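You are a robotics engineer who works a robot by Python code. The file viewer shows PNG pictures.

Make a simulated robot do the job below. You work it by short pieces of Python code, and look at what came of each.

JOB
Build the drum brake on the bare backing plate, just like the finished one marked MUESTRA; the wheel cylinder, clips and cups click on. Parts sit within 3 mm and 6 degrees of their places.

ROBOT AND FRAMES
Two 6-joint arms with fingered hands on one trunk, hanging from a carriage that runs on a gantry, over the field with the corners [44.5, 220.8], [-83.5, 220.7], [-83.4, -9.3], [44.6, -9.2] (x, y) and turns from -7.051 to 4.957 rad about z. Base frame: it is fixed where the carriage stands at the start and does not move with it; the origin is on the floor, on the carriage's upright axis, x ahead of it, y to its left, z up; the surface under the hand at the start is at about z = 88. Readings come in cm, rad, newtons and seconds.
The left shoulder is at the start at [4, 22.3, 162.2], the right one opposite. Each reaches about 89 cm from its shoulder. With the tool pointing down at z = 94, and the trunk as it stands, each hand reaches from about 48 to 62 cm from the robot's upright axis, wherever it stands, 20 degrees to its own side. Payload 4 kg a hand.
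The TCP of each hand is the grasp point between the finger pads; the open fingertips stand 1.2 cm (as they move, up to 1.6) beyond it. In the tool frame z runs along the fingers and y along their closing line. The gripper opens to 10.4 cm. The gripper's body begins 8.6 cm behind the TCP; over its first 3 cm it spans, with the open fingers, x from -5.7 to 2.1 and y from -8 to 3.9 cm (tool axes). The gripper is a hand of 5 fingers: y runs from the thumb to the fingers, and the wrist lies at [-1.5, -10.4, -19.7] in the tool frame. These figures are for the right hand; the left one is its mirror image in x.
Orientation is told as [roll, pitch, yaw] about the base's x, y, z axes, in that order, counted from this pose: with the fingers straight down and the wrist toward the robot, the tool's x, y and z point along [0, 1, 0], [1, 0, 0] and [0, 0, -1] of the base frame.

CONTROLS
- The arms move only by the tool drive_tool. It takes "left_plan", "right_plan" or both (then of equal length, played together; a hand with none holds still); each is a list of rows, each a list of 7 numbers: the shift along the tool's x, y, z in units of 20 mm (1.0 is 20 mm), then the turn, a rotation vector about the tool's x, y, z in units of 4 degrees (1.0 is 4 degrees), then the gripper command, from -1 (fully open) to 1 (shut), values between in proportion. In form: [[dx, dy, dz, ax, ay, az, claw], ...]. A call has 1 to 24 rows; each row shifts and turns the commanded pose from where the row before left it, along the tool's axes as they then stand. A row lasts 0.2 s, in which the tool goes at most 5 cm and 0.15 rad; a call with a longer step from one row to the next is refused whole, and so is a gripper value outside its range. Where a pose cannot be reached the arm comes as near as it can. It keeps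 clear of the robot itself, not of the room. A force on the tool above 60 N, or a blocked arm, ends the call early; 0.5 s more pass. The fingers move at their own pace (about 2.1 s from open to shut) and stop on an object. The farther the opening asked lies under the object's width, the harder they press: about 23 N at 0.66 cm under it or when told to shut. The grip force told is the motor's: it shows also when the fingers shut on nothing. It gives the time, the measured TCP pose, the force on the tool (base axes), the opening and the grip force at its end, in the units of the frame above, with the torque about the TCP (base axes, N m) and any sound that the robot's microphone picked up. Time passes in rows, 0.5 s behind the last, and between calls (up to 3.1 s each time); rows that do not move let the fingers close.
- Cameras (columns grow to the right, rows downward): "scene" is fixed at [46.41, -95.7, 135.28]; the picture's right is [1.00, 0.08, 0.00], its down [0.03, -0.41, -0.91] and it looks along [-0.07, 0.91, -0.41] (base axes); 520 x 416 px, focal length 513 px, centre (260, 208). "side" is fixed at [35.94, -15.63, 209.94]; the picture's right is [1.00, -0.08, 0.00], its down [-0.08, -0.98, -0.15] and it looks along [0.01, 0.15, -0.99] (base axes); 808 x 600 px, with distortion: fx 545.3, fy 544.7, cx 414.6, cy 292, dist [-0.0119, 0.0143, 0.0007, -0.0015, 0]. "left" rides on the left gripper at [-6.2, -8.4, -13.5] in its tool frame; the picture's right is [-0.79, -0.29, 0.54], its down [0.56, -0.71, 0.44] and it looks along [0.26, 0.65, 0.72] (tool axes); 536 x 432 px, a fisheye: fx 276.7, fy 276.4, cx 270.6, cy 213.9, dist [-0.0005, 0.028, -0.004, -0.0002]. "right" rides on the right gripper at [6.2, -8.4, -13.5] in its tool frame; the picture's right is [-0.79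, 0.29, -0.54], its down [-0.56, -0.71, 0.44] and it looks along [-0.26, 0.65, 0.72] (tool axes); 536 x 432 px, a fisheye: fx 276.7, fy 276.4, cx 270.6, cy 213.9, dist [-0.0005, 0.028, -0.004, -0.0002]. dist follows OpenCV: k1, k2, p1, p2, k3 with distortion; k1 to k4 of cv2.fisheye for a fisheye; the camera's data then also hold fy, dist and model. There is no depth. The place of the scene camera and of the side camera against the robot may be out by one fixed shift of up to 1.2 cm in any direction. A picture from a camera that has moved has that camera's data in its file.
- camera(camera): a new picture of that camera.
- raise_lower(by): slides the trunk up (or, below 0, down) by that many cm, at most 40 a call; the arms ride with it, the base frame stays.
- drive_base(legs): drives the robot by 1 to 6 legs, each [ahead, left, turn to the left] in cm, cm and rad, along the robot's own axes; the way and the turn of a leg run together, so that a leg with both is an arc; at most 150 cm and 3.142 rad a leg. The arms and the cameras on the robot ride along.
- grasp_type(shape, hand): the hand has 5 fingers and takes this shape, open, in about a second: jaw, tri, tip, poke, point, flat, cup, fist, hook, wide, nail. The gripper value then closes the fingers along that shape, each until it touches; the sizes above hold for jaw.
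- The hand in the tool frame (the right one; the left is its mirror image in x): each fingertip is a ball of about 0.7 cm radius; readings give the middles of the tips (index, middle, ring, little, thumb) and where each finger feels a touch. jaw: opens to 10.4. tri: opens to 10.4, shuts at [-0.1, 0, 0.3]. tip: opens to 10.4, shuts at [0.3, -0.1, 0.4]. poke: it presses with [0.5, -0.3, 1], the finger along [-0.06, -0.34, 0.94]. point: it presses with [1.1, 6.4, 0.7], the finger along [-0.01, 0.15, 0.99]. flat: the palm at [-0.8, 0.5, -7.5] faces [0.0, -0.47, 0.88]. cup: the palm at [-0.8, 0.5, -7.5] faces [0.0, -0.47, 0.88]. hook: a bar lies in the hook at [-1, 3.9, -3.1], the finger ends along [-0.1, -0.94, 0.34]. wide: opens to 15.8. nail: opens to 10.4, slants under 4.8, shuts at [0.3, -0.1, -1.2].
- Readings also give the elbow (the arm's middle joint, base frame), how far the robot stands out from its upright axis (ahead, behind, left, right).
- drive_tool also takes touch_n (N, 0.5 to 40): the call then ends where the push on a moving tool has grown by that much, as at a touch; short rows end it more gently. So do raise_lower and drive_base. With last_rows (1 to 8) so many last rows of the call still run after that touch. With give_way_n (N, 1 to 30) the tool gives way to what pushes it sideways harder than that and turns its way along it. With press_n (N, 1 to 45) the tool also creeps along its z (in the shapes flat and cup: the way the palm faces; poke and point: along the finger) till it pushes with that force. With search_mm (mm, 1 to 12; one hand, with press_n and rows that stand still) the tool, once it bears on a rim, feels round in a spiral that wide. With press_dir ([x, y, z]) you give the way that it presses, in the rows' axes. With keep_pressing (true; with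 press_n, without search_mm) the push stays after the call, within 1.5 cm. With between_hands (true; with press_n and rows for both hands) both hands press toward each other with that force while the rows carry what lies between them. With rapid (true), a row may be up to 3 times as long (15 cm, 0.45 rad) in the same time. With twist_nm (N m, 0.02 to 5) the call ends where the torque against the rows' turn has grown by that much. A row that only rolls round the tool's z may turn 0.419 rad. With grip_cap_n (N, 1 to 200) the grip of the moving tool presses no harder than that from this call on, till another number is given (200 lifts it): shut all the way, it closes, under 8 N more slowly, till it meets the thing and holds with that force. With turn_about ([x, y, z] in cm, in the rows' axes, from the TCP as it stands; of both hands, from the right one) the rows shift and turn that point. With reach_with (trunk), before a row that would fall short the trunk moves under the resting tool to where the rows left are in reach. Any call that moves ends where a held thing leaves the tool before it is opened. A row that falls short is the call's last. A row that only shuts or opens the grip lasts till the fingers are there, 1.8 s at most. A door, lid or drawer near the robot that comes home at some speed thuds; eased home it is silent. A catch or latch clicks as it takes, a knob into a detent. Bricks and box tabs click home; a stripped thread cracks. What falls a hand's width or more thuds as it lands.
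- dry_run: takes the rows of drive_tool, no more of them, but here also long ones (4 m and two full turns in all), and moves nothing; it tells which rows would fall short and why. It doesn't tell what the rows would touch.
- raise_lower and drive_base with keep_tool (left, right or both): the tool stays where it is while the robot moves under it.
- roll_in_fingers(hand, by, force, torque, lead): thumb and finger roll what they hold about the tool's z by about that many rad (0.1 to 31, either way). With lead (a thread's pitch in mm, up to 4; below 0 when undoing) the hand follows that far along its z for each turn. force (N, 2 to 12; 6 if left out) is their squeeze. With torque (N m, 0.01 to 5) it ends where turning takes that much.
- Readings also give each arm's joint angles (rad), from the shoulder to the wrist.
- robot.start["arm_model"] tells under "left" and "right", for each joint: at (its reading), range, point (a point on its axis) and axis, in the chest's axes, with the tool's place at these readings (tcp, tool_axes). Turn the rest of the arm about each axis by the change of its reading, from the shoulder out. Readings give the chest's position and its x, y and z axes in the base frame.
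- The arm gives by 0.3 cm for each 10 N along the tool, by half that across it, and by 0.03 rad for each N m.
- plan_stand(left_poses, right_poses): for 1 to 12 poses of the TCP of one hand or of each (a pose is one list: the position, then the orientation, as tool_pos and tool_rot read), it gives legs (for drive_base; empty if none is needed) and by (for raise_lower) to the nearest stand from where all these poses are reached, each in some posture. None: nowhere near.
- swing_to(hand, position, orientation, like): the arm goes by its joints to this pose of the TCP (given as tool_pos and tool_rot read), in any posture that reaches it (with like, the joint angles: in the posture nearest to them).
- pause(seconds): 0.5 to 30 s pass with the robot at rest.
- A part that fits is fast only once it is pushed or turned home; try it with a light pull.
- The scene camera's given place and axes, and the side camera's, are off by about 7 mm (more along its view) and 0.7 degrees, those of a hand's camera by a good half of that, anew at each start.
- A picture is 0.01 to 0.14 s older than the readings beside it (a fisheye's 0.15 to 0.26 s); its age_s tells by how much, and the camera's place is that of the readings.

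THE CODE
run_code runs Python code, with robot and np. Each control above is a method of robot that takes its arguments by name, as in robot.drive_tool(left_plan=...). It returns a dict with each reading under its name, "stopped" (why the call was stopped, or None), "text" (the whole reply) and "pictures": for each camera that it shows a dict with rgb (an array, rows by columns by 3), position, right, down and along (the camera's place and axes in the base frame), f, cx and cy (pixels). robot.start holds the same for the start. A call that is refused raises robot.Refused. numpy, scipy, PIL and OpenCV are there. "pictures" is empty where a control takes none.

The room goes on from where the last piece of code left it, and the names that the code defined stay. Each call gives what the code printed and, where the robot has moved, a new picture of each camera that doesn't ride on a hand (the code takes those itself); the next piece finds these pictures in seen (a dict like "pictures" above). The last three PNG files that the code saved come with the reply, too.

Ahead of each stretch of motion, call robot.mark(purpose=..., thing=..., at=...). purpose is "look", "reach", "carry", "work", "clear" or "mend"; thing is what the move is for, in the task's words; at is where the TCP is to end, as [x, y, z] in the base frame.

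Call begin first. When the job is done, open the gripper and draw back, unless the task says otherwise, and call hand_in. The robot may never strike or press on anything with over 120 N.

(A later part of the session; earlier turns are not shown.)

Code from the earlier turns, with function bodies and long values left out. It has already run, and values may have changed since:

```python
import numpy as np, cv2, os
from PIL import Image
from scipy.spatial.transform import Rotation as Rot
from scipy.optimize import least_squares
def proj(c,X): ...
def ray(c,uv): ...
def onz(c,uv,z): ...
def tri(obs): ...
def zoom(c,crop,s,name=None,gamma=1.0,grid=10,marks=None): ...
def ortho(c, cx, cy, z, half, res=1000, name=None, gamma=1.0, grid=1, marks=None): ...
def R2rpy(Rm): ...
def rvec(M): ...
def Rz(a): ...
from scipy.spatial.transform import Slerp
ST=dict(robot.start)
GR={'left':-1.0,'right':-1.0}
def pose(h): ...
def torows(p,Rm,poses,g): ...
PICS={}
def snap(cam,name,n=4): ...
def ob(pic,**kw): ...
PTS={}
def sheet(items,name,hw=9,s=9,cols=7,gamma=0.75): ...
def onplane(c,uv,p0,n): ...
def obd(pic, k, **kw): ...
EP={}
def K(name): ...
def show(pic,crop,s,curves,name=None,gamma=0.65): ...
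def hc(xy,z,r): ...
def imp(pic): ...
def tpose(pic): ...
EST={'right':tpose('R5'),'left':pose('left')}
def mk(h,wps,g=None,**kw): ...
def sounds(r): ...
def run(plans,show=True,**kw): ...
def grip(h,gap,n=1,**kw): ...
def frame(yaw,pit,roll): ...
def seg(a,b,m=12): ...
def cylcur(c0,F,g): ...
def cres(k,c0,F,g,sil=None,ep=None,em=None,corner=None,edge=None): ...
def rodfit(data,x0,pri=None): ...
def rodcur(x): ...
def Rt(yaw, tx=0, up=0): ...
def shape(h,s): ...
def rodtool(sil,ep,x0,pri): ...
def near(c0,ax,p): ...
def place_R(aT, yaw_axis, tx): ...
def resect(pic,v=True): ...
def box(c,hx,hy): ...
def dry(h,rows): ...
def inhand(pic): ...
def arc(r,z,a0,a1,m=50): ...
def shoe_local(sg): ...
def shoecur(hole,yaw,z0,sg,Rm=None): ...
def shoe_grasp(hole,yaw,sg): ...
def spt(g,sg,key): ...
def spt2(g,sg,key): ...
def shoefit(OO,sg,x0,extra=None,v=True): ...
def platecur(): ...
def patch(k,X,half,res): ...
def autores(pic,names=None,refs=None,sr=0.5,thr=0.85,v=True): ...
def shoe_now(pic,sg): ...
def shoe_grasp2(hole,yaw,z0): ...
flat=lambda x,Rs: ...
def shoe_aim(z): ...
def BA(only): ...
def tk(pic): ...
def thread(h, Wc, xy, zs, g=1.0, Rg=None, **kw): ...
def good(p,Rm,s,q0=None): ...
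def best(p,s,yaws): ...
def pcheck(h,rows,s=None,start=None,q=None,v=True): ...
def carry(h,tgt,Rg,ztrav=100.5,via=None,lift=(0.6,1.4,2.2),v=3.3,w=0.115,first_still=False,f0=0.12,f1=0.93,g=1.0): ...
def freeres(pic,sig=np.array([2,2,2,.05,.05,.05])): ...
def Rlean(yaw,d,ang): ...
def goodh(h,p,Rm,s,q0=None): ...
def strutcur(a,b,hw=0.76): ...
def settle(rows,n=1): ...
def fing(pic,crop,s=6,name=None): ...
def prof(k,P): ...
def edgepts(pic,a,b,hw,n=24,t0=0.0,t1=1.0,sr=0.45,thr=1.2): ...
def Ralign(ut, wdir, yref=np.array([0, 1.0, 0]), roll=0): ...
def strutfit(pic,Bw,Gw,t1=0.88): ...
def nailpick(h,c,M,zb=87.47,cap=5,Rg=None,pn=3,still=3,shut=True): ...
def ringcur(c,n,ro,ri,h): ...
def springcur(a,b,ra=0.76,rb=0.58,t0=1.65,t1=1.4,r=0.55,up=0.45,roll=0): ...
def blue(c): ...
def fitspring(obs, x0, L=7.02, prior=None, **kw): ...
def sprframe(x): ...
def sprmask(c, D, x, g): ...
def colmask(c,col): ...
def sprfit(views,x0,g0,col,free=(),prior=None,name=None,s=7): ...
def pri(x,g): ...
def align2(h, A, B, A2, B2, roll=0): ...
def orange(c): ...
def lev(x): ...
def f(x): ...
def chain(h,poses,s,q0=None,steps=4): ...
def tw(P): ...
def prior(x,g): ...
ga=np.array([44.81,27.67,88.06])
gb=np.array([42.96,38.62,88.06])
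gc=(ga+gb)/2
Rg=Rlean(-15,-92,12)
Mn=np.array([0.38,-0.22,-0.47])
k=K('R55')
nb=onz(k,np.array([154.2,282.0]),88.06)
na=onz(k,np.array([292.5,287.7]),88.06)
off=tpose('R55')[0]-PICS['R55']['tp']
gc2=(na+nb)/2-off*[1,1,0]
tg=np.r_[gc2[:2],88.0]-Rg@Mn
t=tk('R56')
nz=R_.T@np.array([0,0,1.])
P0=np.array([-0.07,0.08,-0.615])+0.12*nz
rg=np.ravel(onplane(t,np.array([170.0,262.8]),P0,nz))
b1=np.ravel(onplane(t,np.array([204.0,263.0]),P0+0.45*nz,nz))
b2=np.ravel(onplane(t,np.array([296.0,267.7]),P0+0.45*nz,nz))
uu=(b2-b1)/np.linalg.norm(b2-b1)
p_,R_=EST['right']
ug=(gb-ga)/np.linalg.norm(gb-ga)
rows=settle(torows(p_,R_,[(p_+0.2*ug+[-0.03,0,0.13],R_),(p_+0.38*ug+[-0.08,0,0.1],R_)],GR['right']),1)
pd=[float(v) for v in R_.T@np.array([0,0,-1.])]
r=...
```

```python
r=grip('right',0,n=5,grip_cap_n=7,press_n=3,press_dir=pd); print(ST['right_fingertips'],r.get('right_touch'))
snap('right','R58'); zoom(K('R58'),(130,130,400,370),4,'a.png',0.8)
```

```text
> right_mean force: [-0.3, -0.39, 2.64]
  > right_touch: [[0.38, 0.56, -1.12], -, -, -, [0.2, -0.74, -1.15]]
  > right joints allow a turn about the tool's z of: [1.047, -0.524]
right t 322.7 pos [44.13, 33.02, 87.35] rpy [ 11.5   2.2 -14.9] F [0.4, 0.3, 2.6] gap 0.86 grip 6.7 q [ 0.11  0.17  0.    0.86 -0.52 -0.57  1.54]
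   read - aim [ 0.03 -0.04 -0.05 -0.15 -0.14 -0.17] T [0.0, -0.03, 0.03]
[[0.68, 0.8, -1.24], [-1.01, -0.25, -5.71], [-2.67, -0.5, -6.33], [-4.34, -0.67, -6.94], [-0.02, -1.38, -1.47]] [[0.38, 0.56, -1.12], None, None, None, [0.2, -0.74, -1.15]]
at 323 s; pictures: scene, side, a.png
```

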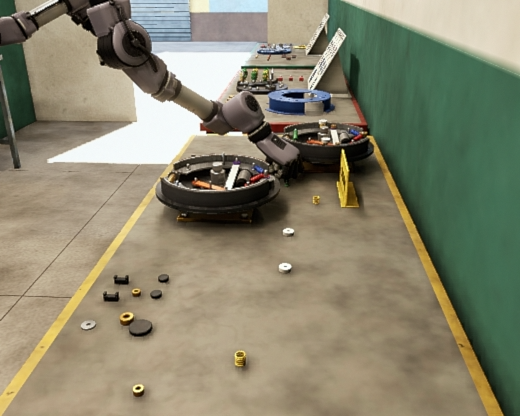

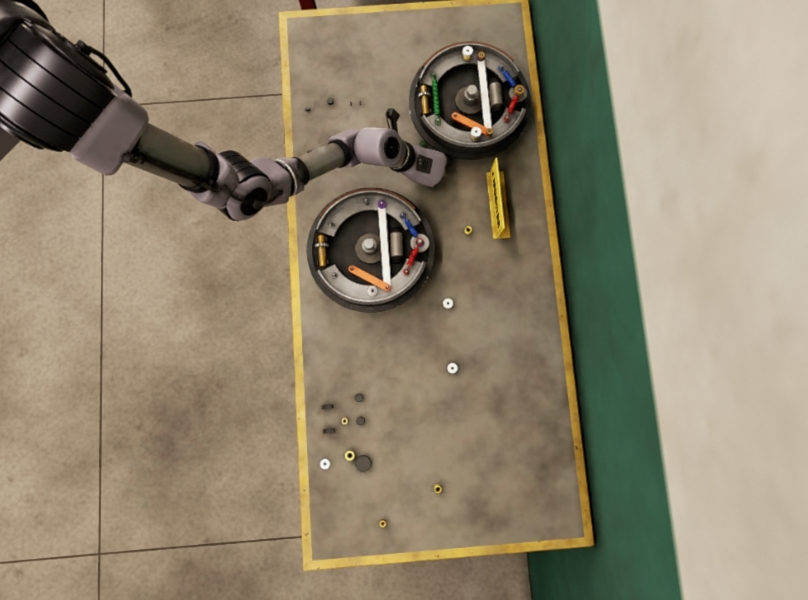

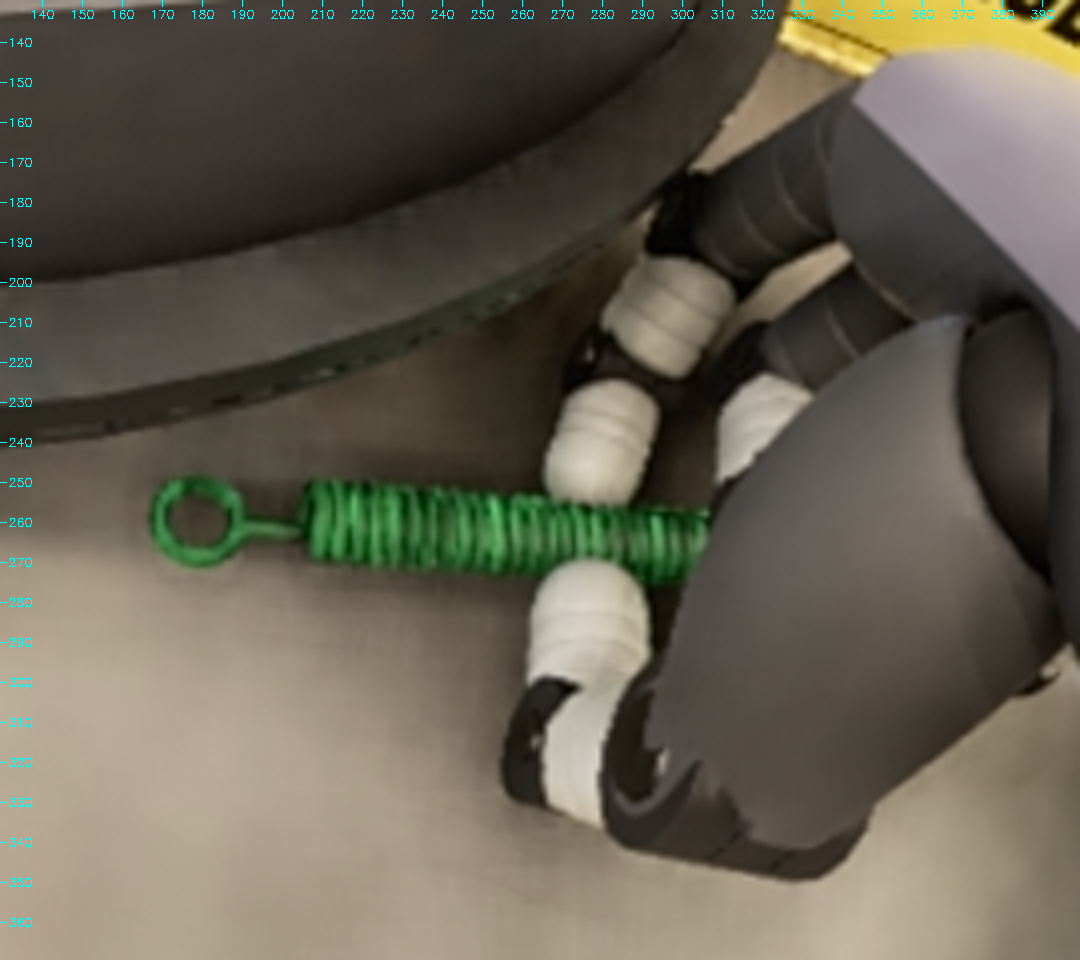

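```python
robot.mark(purpose='carry',thing='green spring',at=[21.8,12.2,95.5])
EST['right']=pose('right'); p_,R_=EST['right']
rows=torows(p_,R_,[(p_+np.array(d),R_) for d in [(-0.05,-0.1,0.5),(-0.5,-0.4,1.3),(-1.4,-0.8,2.2),(-2.5,-1.2,3.3),(-3.3,-1.5,4.4),(-3.7,-1.6,5.0)]],1.0)
rows=settle(rows,1)
if pcheck('right',rows):
    r=run({'right':rows}); print(r.get('right_touch'))
    snap('right','R59'); zoom(K('R59'),(130,130,400,370),4,'a.png',0.8)
```

```text
ik ok True n 7 min margin 0.58  min q2 0.17  min|q5| 0.60  min elbow 0.90  max step 0.10
  > right_touch: [[0.55, 0.32, -1.26], -, -, -, [0.32, -0.81, -1.16]]
  > right joints allow a turn about the tool's z of: [2.094, -2.618]
right t 324.3 pos [40.33, 31.35, 92.28] rpy [ 11.4   2.4 -14.8] F [0.3, 0.2, -1.0] gap 0.77 grip 3.4 q [-0.1   0.18  0.    1.3  -0.4  -0.8   1.42]
   read - aim [-0.1  -0.07 -0.07 -0.01  0.18  0.12] T [0.03, -0.01, 0.01]
[[0.55, 0.32, -1.26], None, None, None, [0.32, -0.81, -1.16]]
at 324 s; pictures: scene, side, a.png
```

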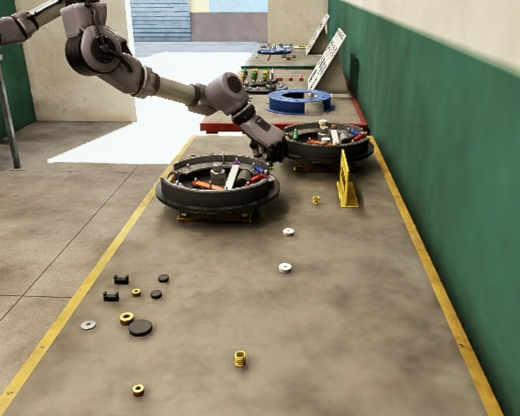

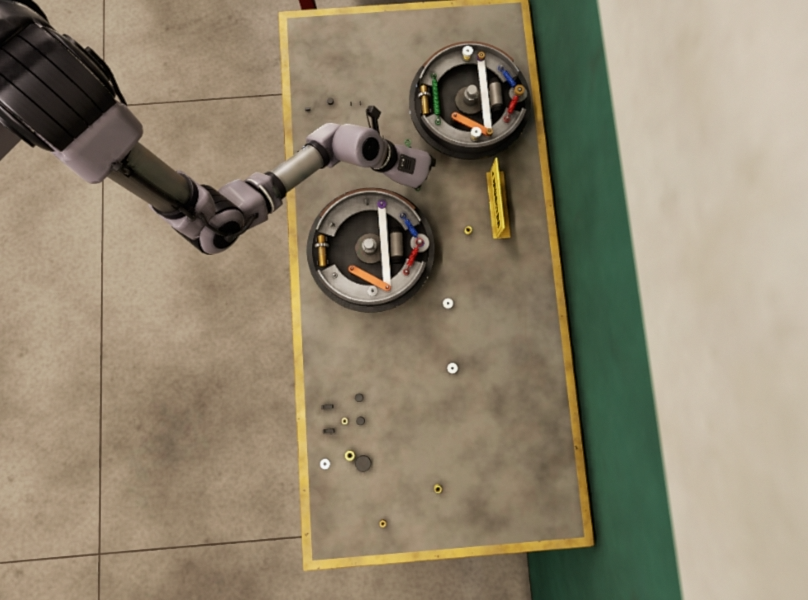

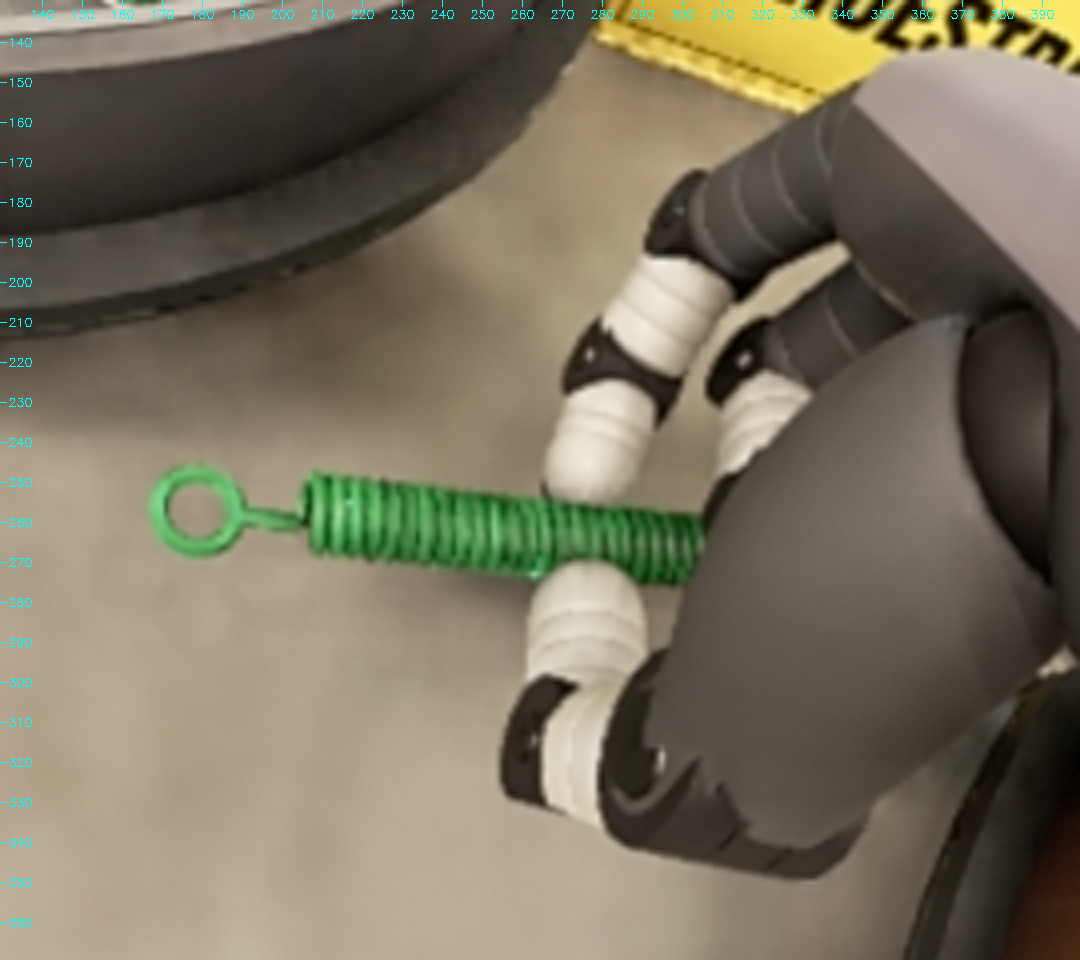

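```python
EST['right']=(pose('right')[0],R_); p_,R_=EST['right']
t=tk('R59'); nz=R_.T@np.array([0,0,1.]); Cn=np.array([0.4,-0.22,-1.17])
b1=np.ravel(onplane(t,np.array([212.0,258.0]),Cn,nz)); b2=np.ravel(onplane(t,np.array([300.0,267.0]),Cn,nz)); uu=(b1-b2)/np.linalg.norm(b2-b1)
rg=np.ravel(onplane(t,np.array([178.3,257.2]),Cn-0.45*nz,nz)); GSt=[rg,rg-11.1*uu]; print(GSt,(GSt[0]+GSt[1])/2+0.45*nz,np.degrees(np.arctan2(*(R_@uu)[1::-1])))
rl,dl=PTS['rd_low'],PTS['dk_low']; print(np.linalg.norm((rl-dl)[:2]))
N_,S_=[p_+R_@v for v in GSt]
for roll in (6,-6):
    pg,Rg=align2('right',N_,S_,np.r_[rl[:2],98.0],np.r_[dl[:2],98.0],roll=roll); print(roll,pg,np.degrees(R2rpy(Rg)),(pg+Rg@np.array([0.1,-2.5,-0.82])).round(2))
```

```text
[array([ 5.26784211, -2.32328708,  0.36000135]), array([-4.80472888,  1.78638285, -1.84542982])] [ 0.32088983 -0.28599767 -1.18340883] 96.8509286145511
11.189523280363646
6 [21.89633817 12.41019311 97.24054211] [ 13.68255937  -3.33868946 -21.7311803 ] [19.5  13.26 97.91]
-6 [21.73248125 12.41008415 97.20046309] [  9.21876597   7.80437346 -21.90600608] [19.53 13.26 98.36]
at 324 s; pictures: none, as the robot has not moved
```

```python
pg,Rg=align2('right',N_,S_,np.r_[rl[:2],97.7],np.r_[dl[:2],97.7],roll=-6)
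sl=Slerp([0,1],Rot.from_matrix([R_,Rg]))
rows=settle(mk('right',[(np.array([39.0,30.5,100.6]),sl(0.1).as_matrix()),(np.r_[pg[:2]+[0.8,1.0],100.4],sl(0.95).as_matrix()),(pg,Rg)],v=3.0,blend=2.5,g=1.0),2)
if pcheck('right',rows) and dry('right',rows):
    r=run({'right':rows}); print(r.get('right_touch'))
    snap('right','R60'); snap('side','S67'); snap('scene','C69')
    k=K('R60'); zoom(k,(0,0,536,432),2,'a.png',0.7,grid=20)
    nm=['pinL','pinR','rd_top','rd_low','dk_low','post','rd_strut','spindle','anchor']
    sheet([('R60',n,proj(k,PTS[n])[0]) for n in nm],'sh.png',cols=9)
```

```text
ik ok True n 16 min margin 0.26  min q2 0.18  min|q5| 0.83  min elbow 1.37  max step 0.12
  > right_mean force: [-0.26, -0.28, -0.38]
  > right_touch: [[0.53, 0.24, -1.19], -, -, -, [0.29, -0.96, -1.09]]
  > right joints allow a turn about the tool's z of: [1.571, -0.698]
right t 327.6 pos [21.85, 12.59, 97.08] rpy [  9.2   7.8 -21.8] F [-0.4, 0.7, 0.1] gap 0.72 grip 3.1 q [-0.88  0.31  0.    1.9  -0.4  -0.84  1.76]
   read - aim [ 0.12  0.18  0.18 -0.05  0.01  0.14] T [-0.01, -0.03, 0.03]
[[0.53, 0.24, -1.19], None, None, None, [0.29, -0.96, -1.09]]
at 328 s; pictures: scene, side, a.png, sh.png
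```

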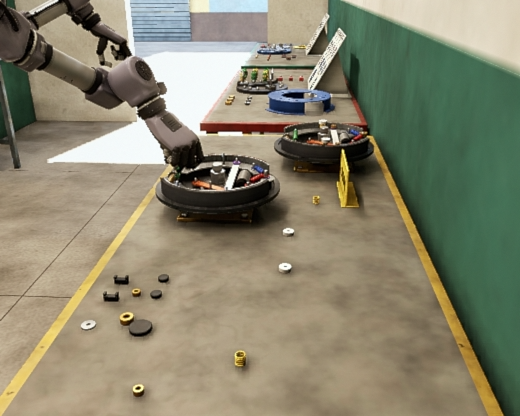

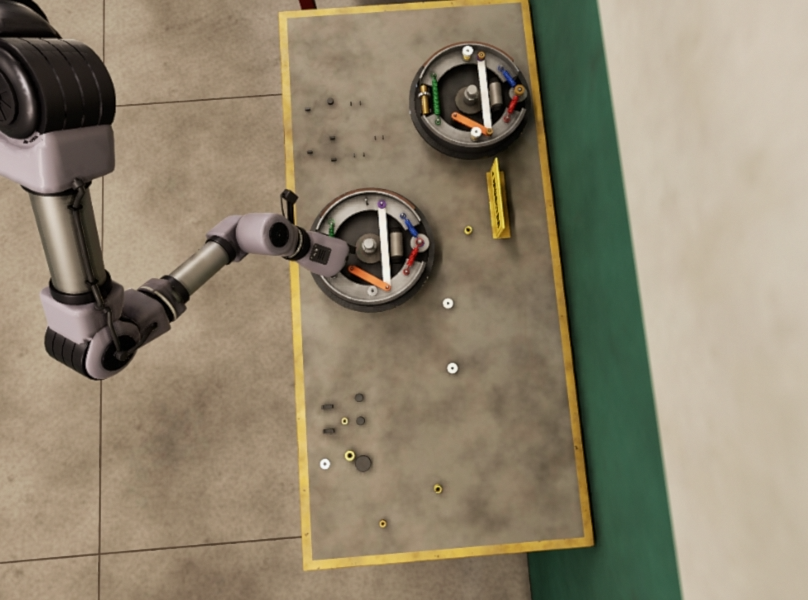

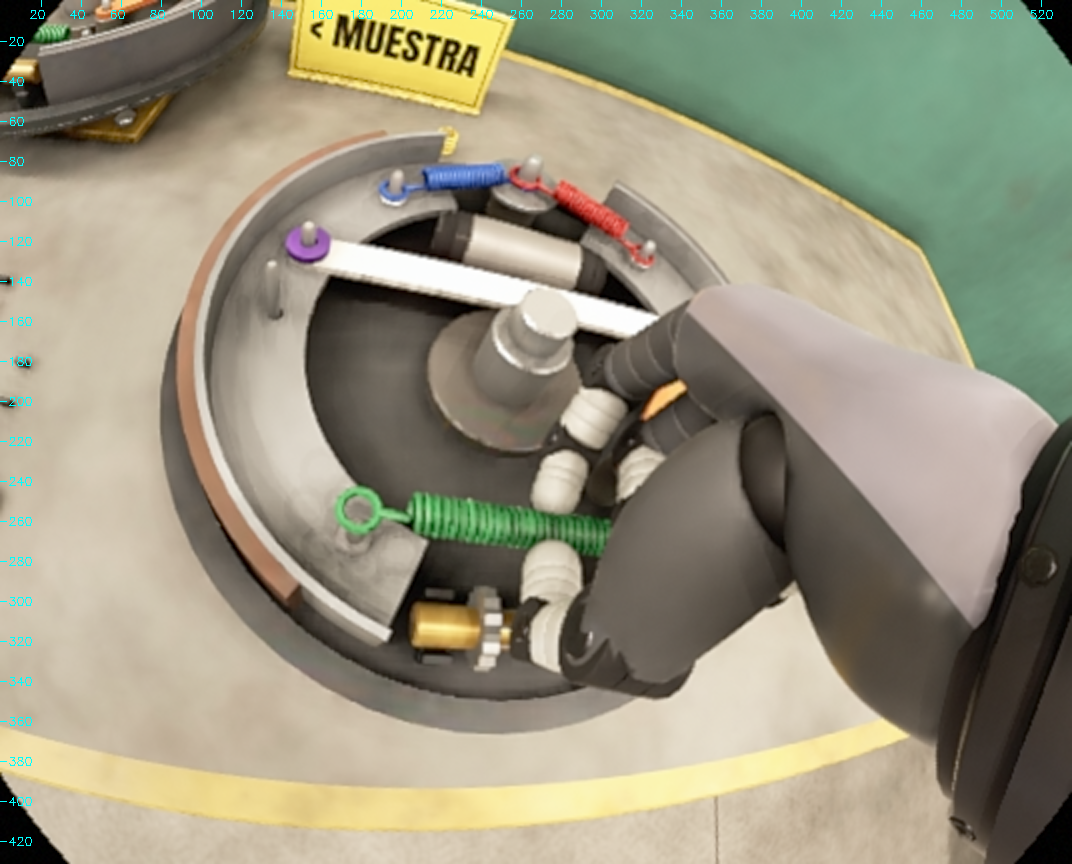

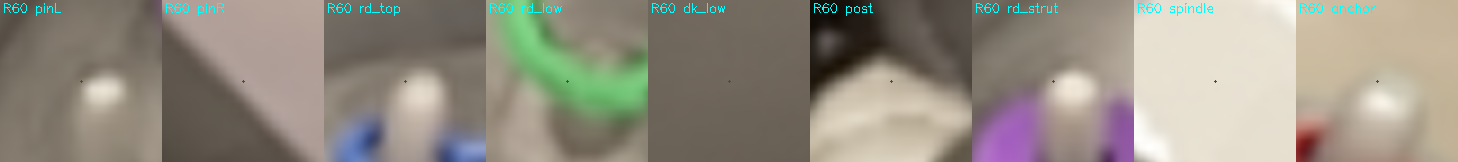

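```python
obd('R60',k,pinL=(22,7),rd_top=(15,5),rd_strut=(19,5),anchor=(9,8))
zoom(k,(250,135,300,185),16,'c.png',0.9)
a=zoom(K('C69'),(160,150,205,195),18,None,0.6); b=zoom(K('S67'),(315,215,350,285),12,None,0.6)
H=max(a.shape[0],b.shape[0]); Image.fromarray(np.hstack([np.pad(i,((0,H-i.shape[0]),(0,0),(0,0))) for i in (a,b)])).save('b.png')
zoom(k,(160,235,320,295),7,'a.png',0.8)
print(proj(K('C69'),np.array([dl,np.r_[dl[:2],97.7],rl,np.r_[rl[:2],97.7]])),proj(K('S67'),np.array([dl,rl,np.r_[rl[:2],97.7]])))
```

```text
[[176.69627295 180.63470551]
 [176.25634038 174.88266886]
 [187.18907955 163.80969172]
 [186.83803001 158.55541591]] [[333.46793407 274.06863364]
 [330.53598071 223.08200811]
 [329.64998173 221.43151785]]
at 328 s; pictures: c.png, b.png, a.png
```

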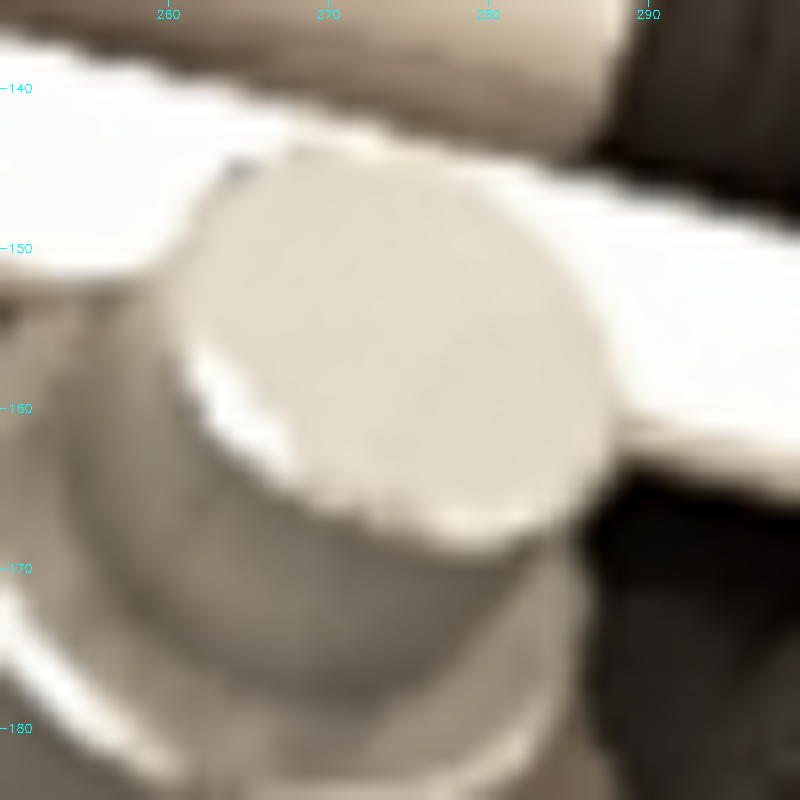

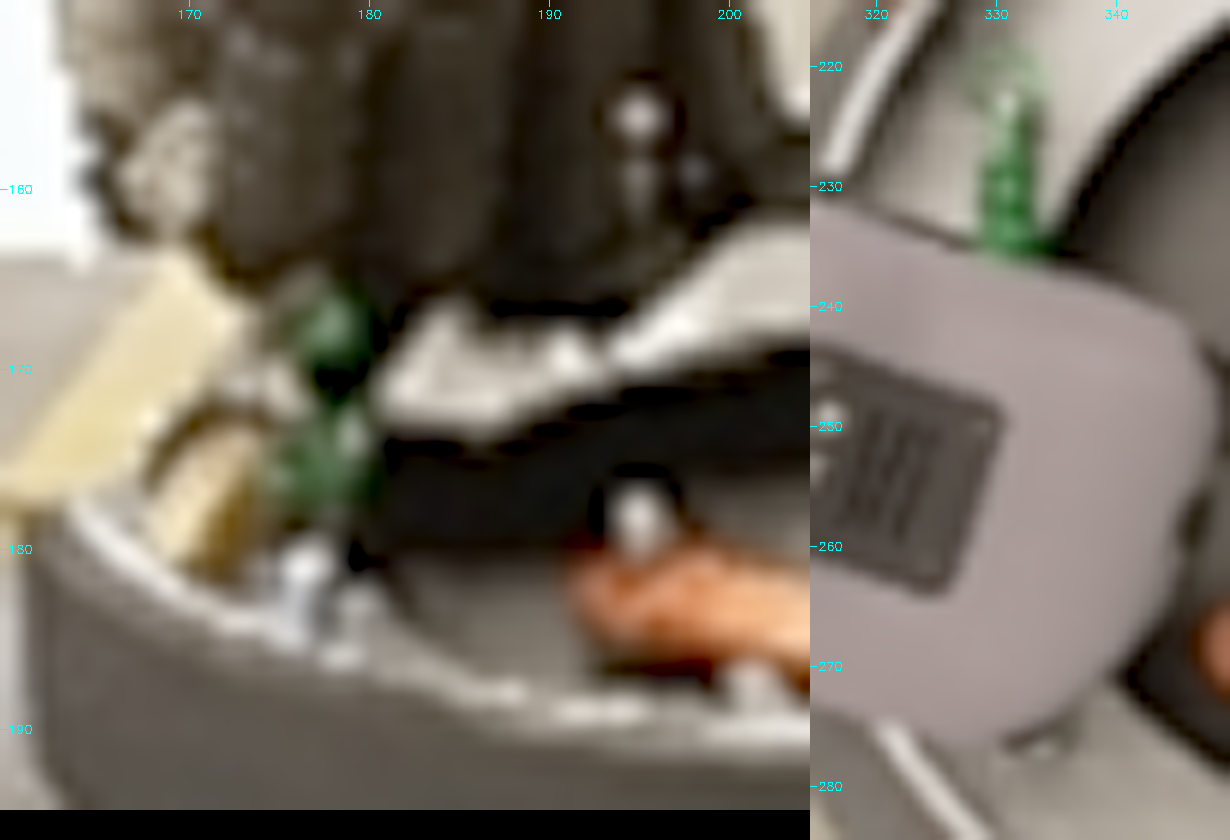

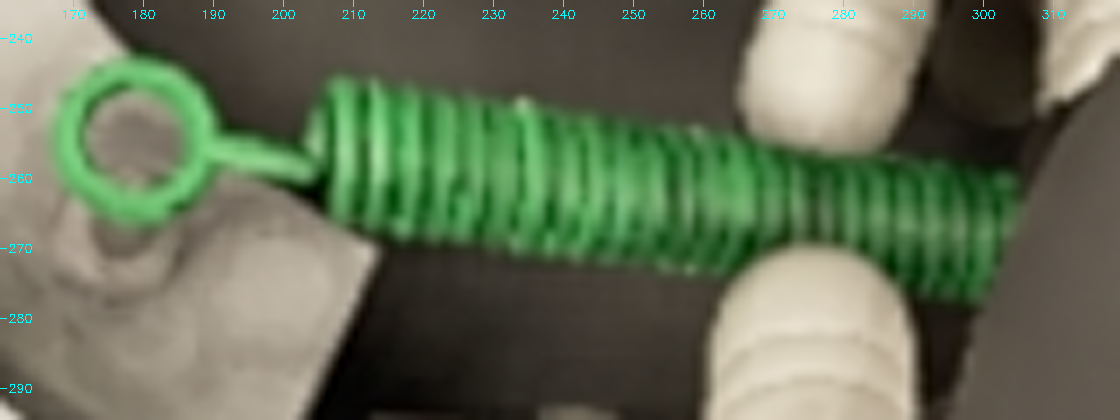

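```python
ob('R60',spindle=(274.1,156.2)); zoom(k,(310,110,340,140),20,'a.png',0.9); 
ob('R60',dk_top=(324.7,121.8))
resect('R60'); kR=K('R60'); kS=K('S67'); kC=K('C69'); EST['right']=tpose('R60'); p_,R_=EST['right']; print(p_,pose('right')[0])
N_,res=tri([(kR,np.array([178.8,254.3])),(kS,np.array([330.7,221.0]))]); print(N_,res)
cen=p_+R_@np.array([0.41,-0.31,-1.15]); print(cen)
def f(x):
    u,n,w=sprframe(x); r=[(proj(kR,x[:3])[0]-[178.8,254.3])/0.3,(proj(kS,x[:3])[0]-[330.7,221.0])/0.4,(proj(kC,x[:3]+11.1*u)[0]-[177.5,175.3])/0.5]
    q=x[:3]+0.45*w
    for uv in [(212,256.8),(235,260.0),(255,263.0),(296,268.2)]:
        d=ray(kR,np.array(uv,float))[0]; nn=np.cross(u,d); nn/=np.linalg.norm(nn); r.append([((kR['position']-q)@nn)/0.04])
    d=cen-q; r.append([d@n/0.08,d@w/0.15,(x[5]-0.1)/0.2]); return np.concatenate(r)
so=least_squares(f,np.r_[N_,np.radians(-90),0,0]); x=so.x; u,n,w=sprframe(x); N_=x[:3]; S_=N_+11.1*u; print(N_,S_,np.degrees(x[3:]),so.fun.round(1))
show('R60',(160,235,320,295),7,springcur(N_,S_,ra=0.55,rb=0.55,t0=1.5,t1=1.5,roll=np.degrees(x[5]))+[hc(rl,95.45,0.62),hc(rl,96.41,0.17),hc(rl,95.45,0.28)],'b.png',gamma=0.8)
```

```text
R60 [-0.09 -0.04 -0.09] [ 0.03 -0.06 -0.08] {'spindle': 0.9, 'anchor': 0.4, 'pinL': 0.4, 'dk_top': 0.1, 'rd_top': 0.3, 'rd_strut': 0.3}
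[21.70371054 12.44517636 97.1234024 ] [21.85 12.59 97.08]
[21.82460859 18.18423906 97.75539966] [array([-0.7, -0.7]), array([-0.1,  0.2])]
[21.65420289 12.70448556 98.35507108]
[21.76070951 18.14893616 97.88152451] [21.71945687  7.05333627 97.57174845] [-90.21302059  -1.59920414   6.1199447 ] [-0.1 -0.5 -1.3  0.6 -1.4  0.1  0.8  0.6 -0.1 -1.1 -0.2  1.2  0. ]
at 328 s; pictures: a.png, b.png
```

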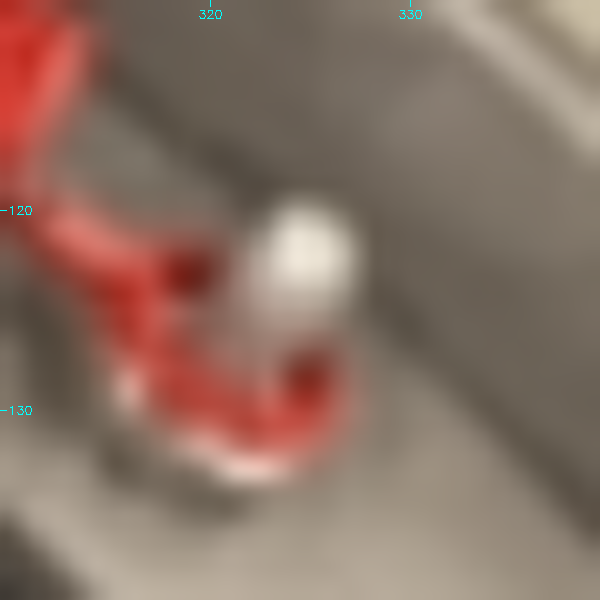

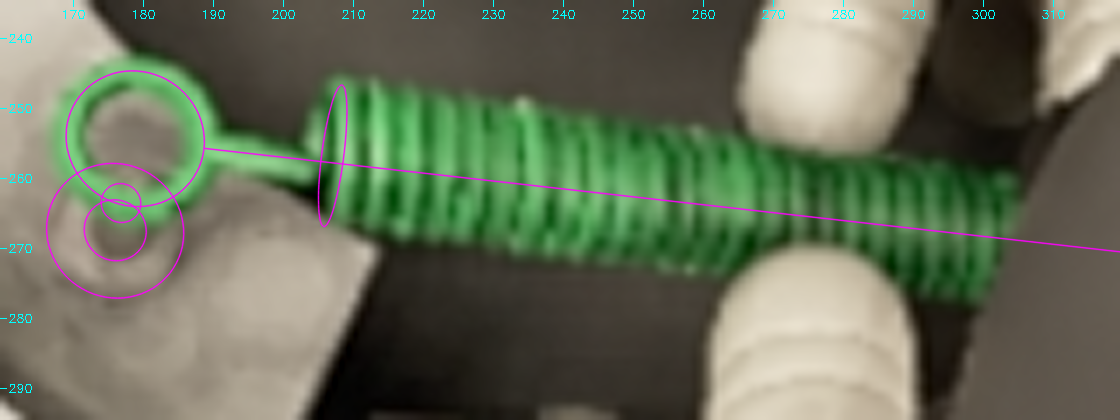

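```python
N_=np.array([21.79,18.16,97.83]); S_=np.array([21.75,7.06,97.57])
GSt=[R_.T@(N_-p_),R_.T@(S_-p_)]
pg,Rg=align2('right',N_,S_,np.r_[rl[:2],96.85],np.r_[dl[:2],96.75]); print(pg-p_,np.degrees(rvec(Rg@R_.T)))
rows=settle(mk('right',[(pg,Rg)],n=3),2)
r=run({'right':rows},touch_n=2.5); print(r.get('right_touch'))
snap('right','R61'); snap('side','S68'); snap('scene','C70')
EP['R61']=EP['R60'].copy(); k=K('R61')
nm=['pinL','rd_top','rd_strut','anchor','dk_top']
sheet([('R61',n,proj(k,PTS[n])[0]) for n in nm],'sh.png',cols=5)
p_,R_=EST['right']; N_,S_=[p_+R_@v for v in GSt]
show('R61',(160,235,320,335),7,springcur(N_,S_,ra=0.55,rb=0.55,t0=1.5,t1=1.5,roll=6)+[hc(rl,95.45,0.62),hc(rl,96.41,0.17),hc(rl,95.45,0.28)],'a.png',gamma=0.8)
a=zoom(K('C70'),(160,155,205,195),18,None,0.6); b=zoom(K('S68'),(315,212,350,242),22,None,0.6)
H=max(a.shape[0],b.shape[0]); Image.fromarray(np.hstack([np.pad(i,((0,H-i.shape[0]),(0,0),(0,0))) for i in (a,b)])).save('b.png')
```

```text
[-0.14565145 -0.04665523 -0.89754915] [-0.82977416  0.00121918  0.24456857]
  > right_mean force: [-0.11, -0.07, 0.04]
  > right_touch: [[0.46, 0.32, -1.16], -, -, -, [0.32, -0.91, -1.06]]
  > right joints allow a turn about the tool's z of: [1.745, -0.698]
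right t 328.8 pos [21.7, 12.56, 96.09] rpy [  8.5   7.6 -21.8] F [0.6, -1.1, -0.8] gap 0.72 grip 3.1 q [-0.85  0.29  0.    1.86 -0.42 -0.83  1.75]
   read - aim [ 0.14  0.16 -0.14  0.17 -0.1  -0.2 ] T [-0.02, -0.02, 0.03]
[[0.46, 0.32, -1.16], None, None, None, [0.32, -0.91, -1.06]]
at 329 s; pictures: scene, side, sh.png, a.png, b.png
```

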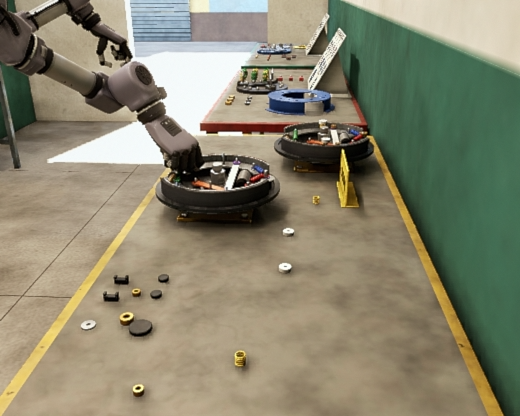

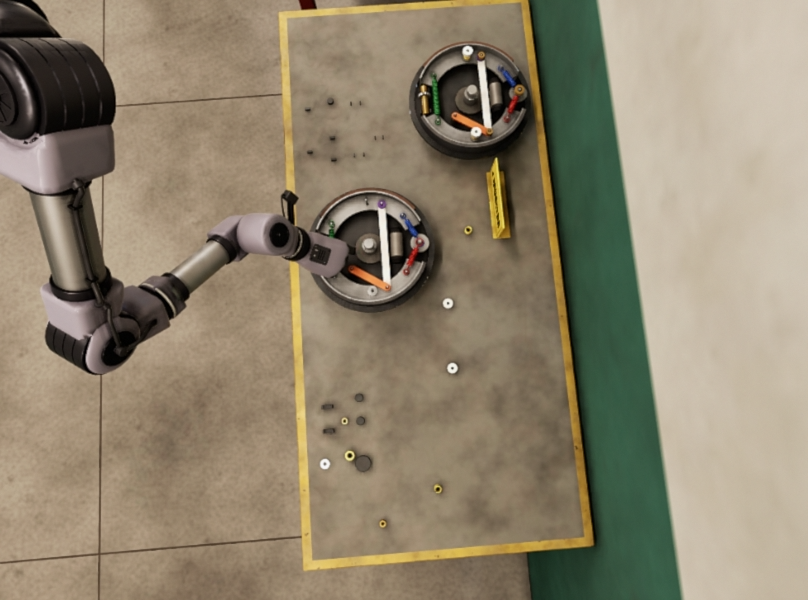

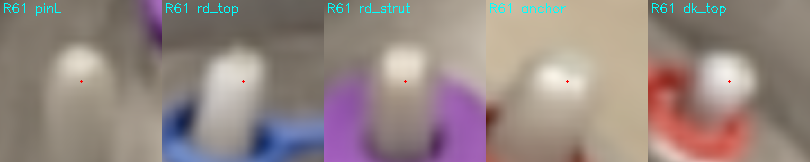

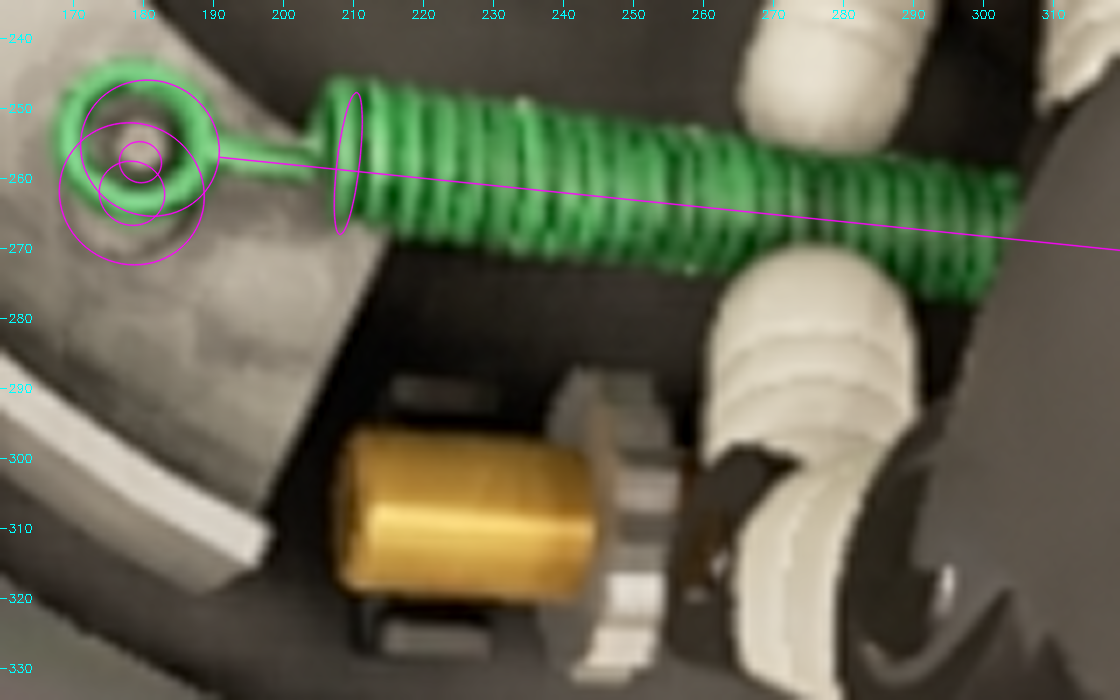

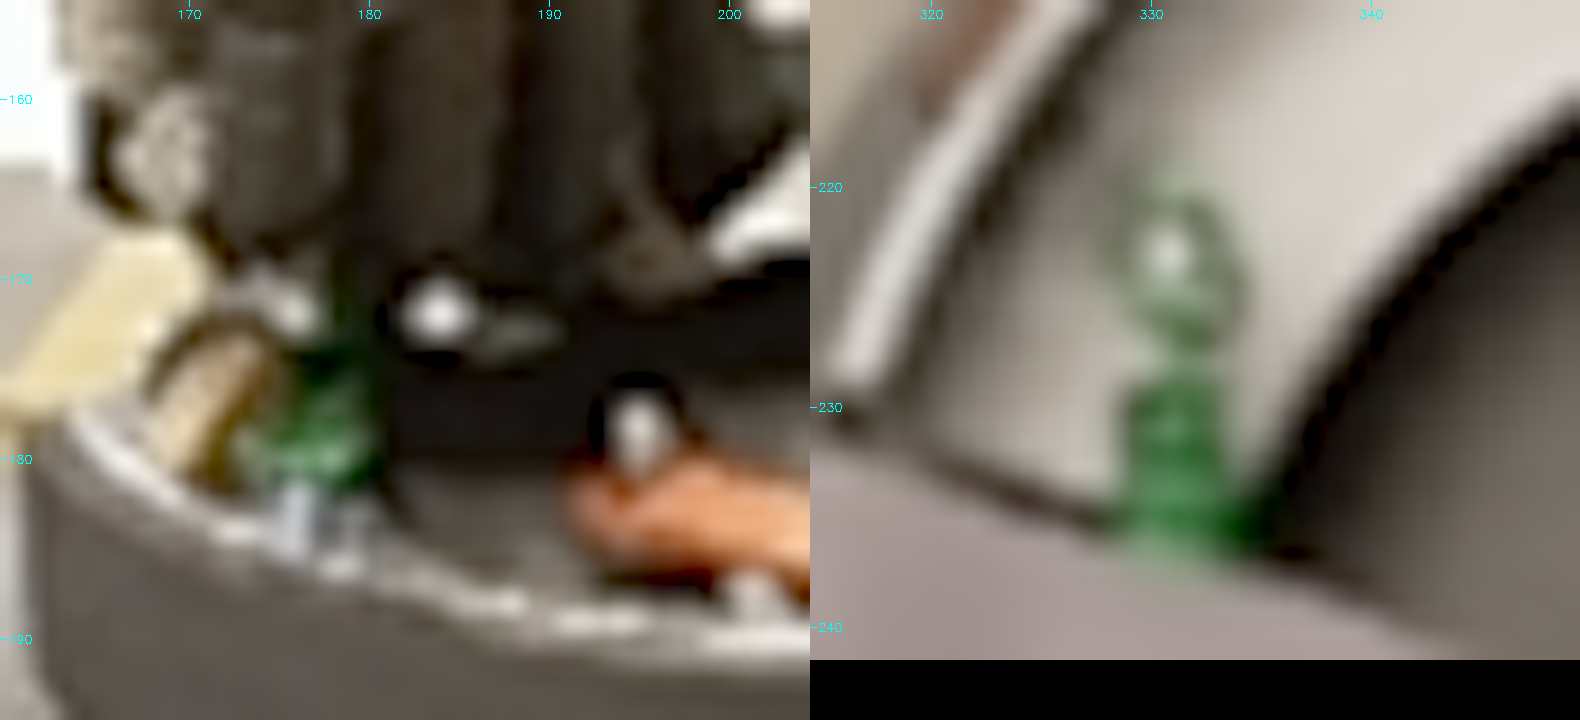

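```python
p_,R_=EST['right']; Wc=(GSt[0]+GSt[1])/2; c0=p_+R_@Wc
Rg=Rz(np.radians(-0.35))@R_
r=thread('right',Wc,c0[:2]+[-0.04,0],[96.7,96.55,96.4,96.25,96.1,96.05,96.05],Rg=Rg,touch_n=2.2); print(r.get('right_touch'))
snap('right','R62'); snap('scene','C71')
zoom(K('R62'),(160,235,320,335),7,'a.png',0.8); zoom(K('C71'),(160,155,205,195),18,'b.png',0.6)
```

```text
> right_touch: [[0.46, 0.43, -1.17], -, -, -, [0.33, -0.88, -1.06]]
  > right joints allow a turn about the tool's z of: [1.745, -0.698]
right t 330.4 pos [21.74, 12.49, 95.28] rpy [  8.7   7.6 -22.3] F [0.2, -0.6, -0.2] gap 0.72 grip 3.2 q [-0.84  0.28  0.    1.83 -0.43 -0.81  1.76]
   read - aim [ 0.22  0.09 -0.2   0.27 -0.15 -0.38] T [-0.01, 0.01, 0.03]
[[0.46, 0.43, -1.17], None, None, None, [0.33, -0.88, -1.06]]
at 330 s; pictures: scene, side, a.png, b.png
```

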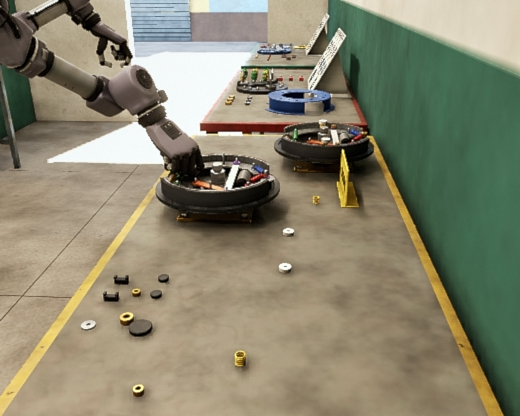

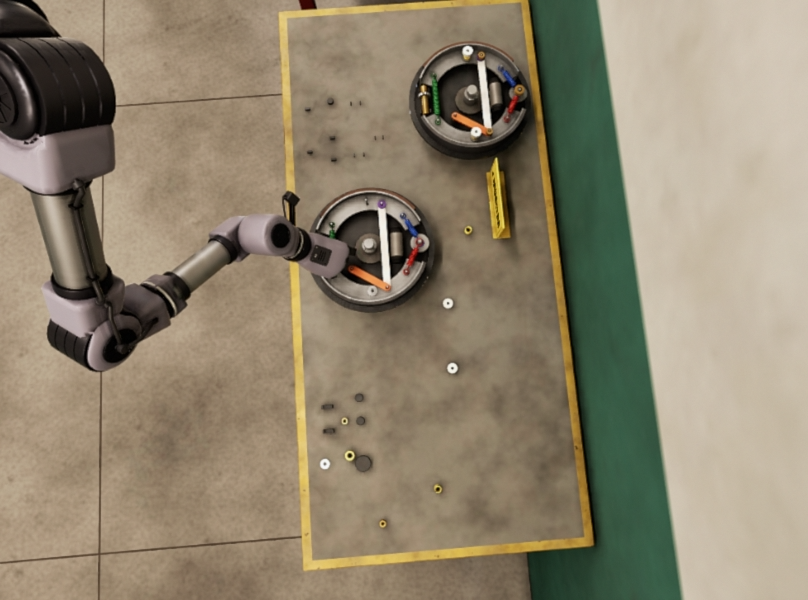

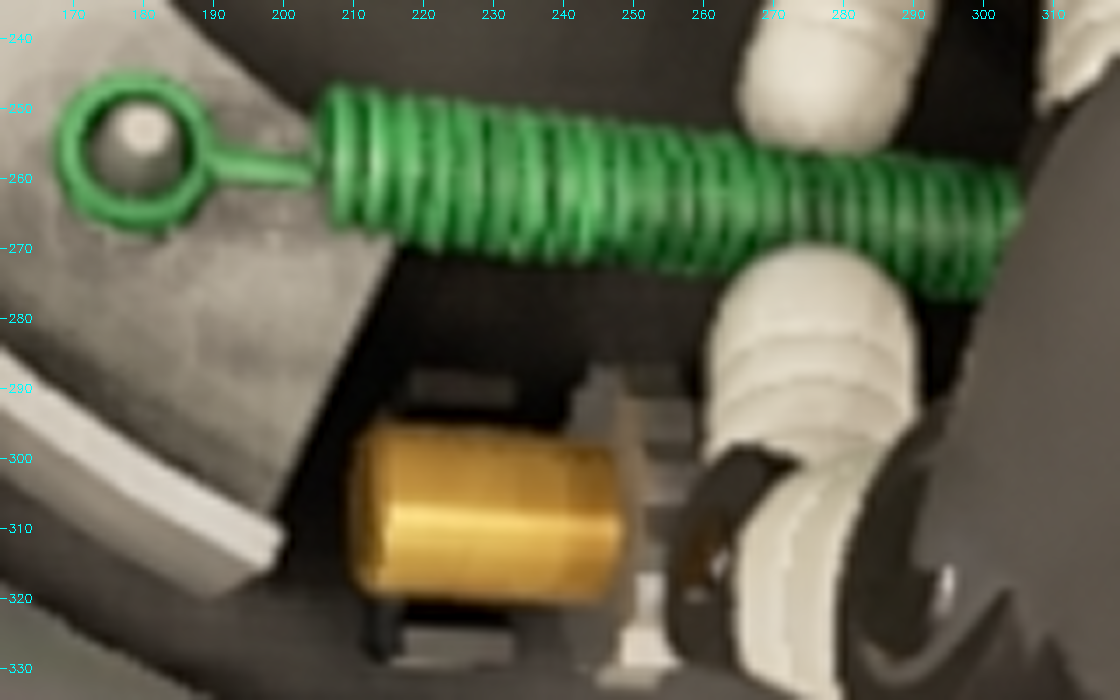

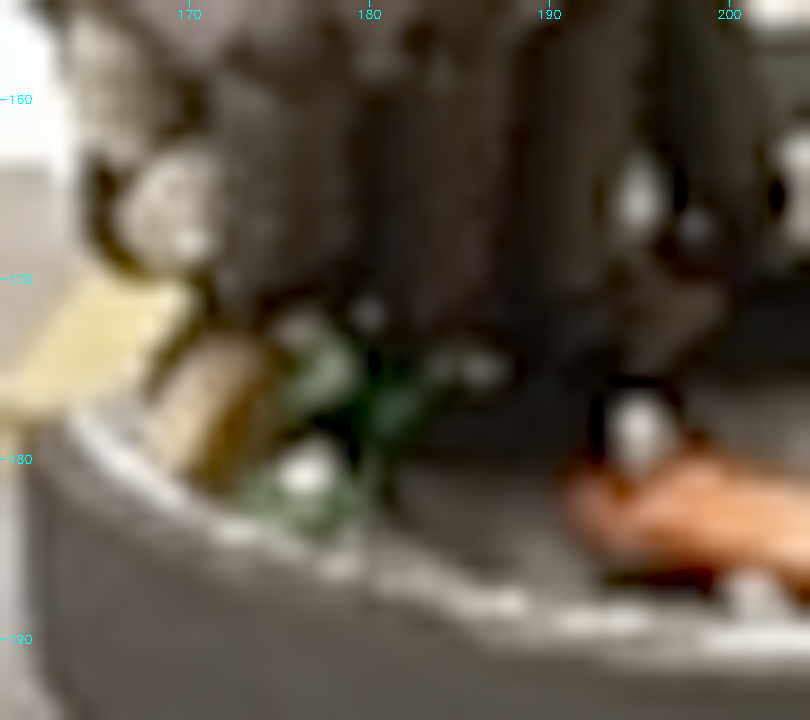

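```python
robot.mark(purpose='clear',thing='green spring',at=[21.7,12.5,102.0])
r=grip('right',1.7,n=3); print(r.get('right_touch'))
snap('right','R63'); zoom(K('R63'),(160,235,320,335),6,'a.png',0.8)
snap('side','S69',8); kS=K('S69')
ortho(kS,23,-31,88.4,17,1020,'b.png',0.8,grid=2)
ortho(kS,45,-11,88.4,32,1024,'c.png',0.8,grid=4)
```

```text
> right_mean force: [0.13, 0.19, -0.1]
  > right joints allow a turn about the tool's z of: [1.745, -0.698]
right t 332.2 pos [21.74, 12.49, 95.3] rpy [  8.7   7.6 -22.3] F [0.5, -0.8, 0.2] gap 1.66 grip 0.1 q [-0.84  0.28  0.    1.83 -0.43 -0.81  1.76]
   read - aim [ 0.22  0.09 -0.18  0.27 -0.15 -0.38] T [0.02, -0.01, 0.03]
None
at 332 s; pictures: scene, side, a.png, b.png, c.png
```

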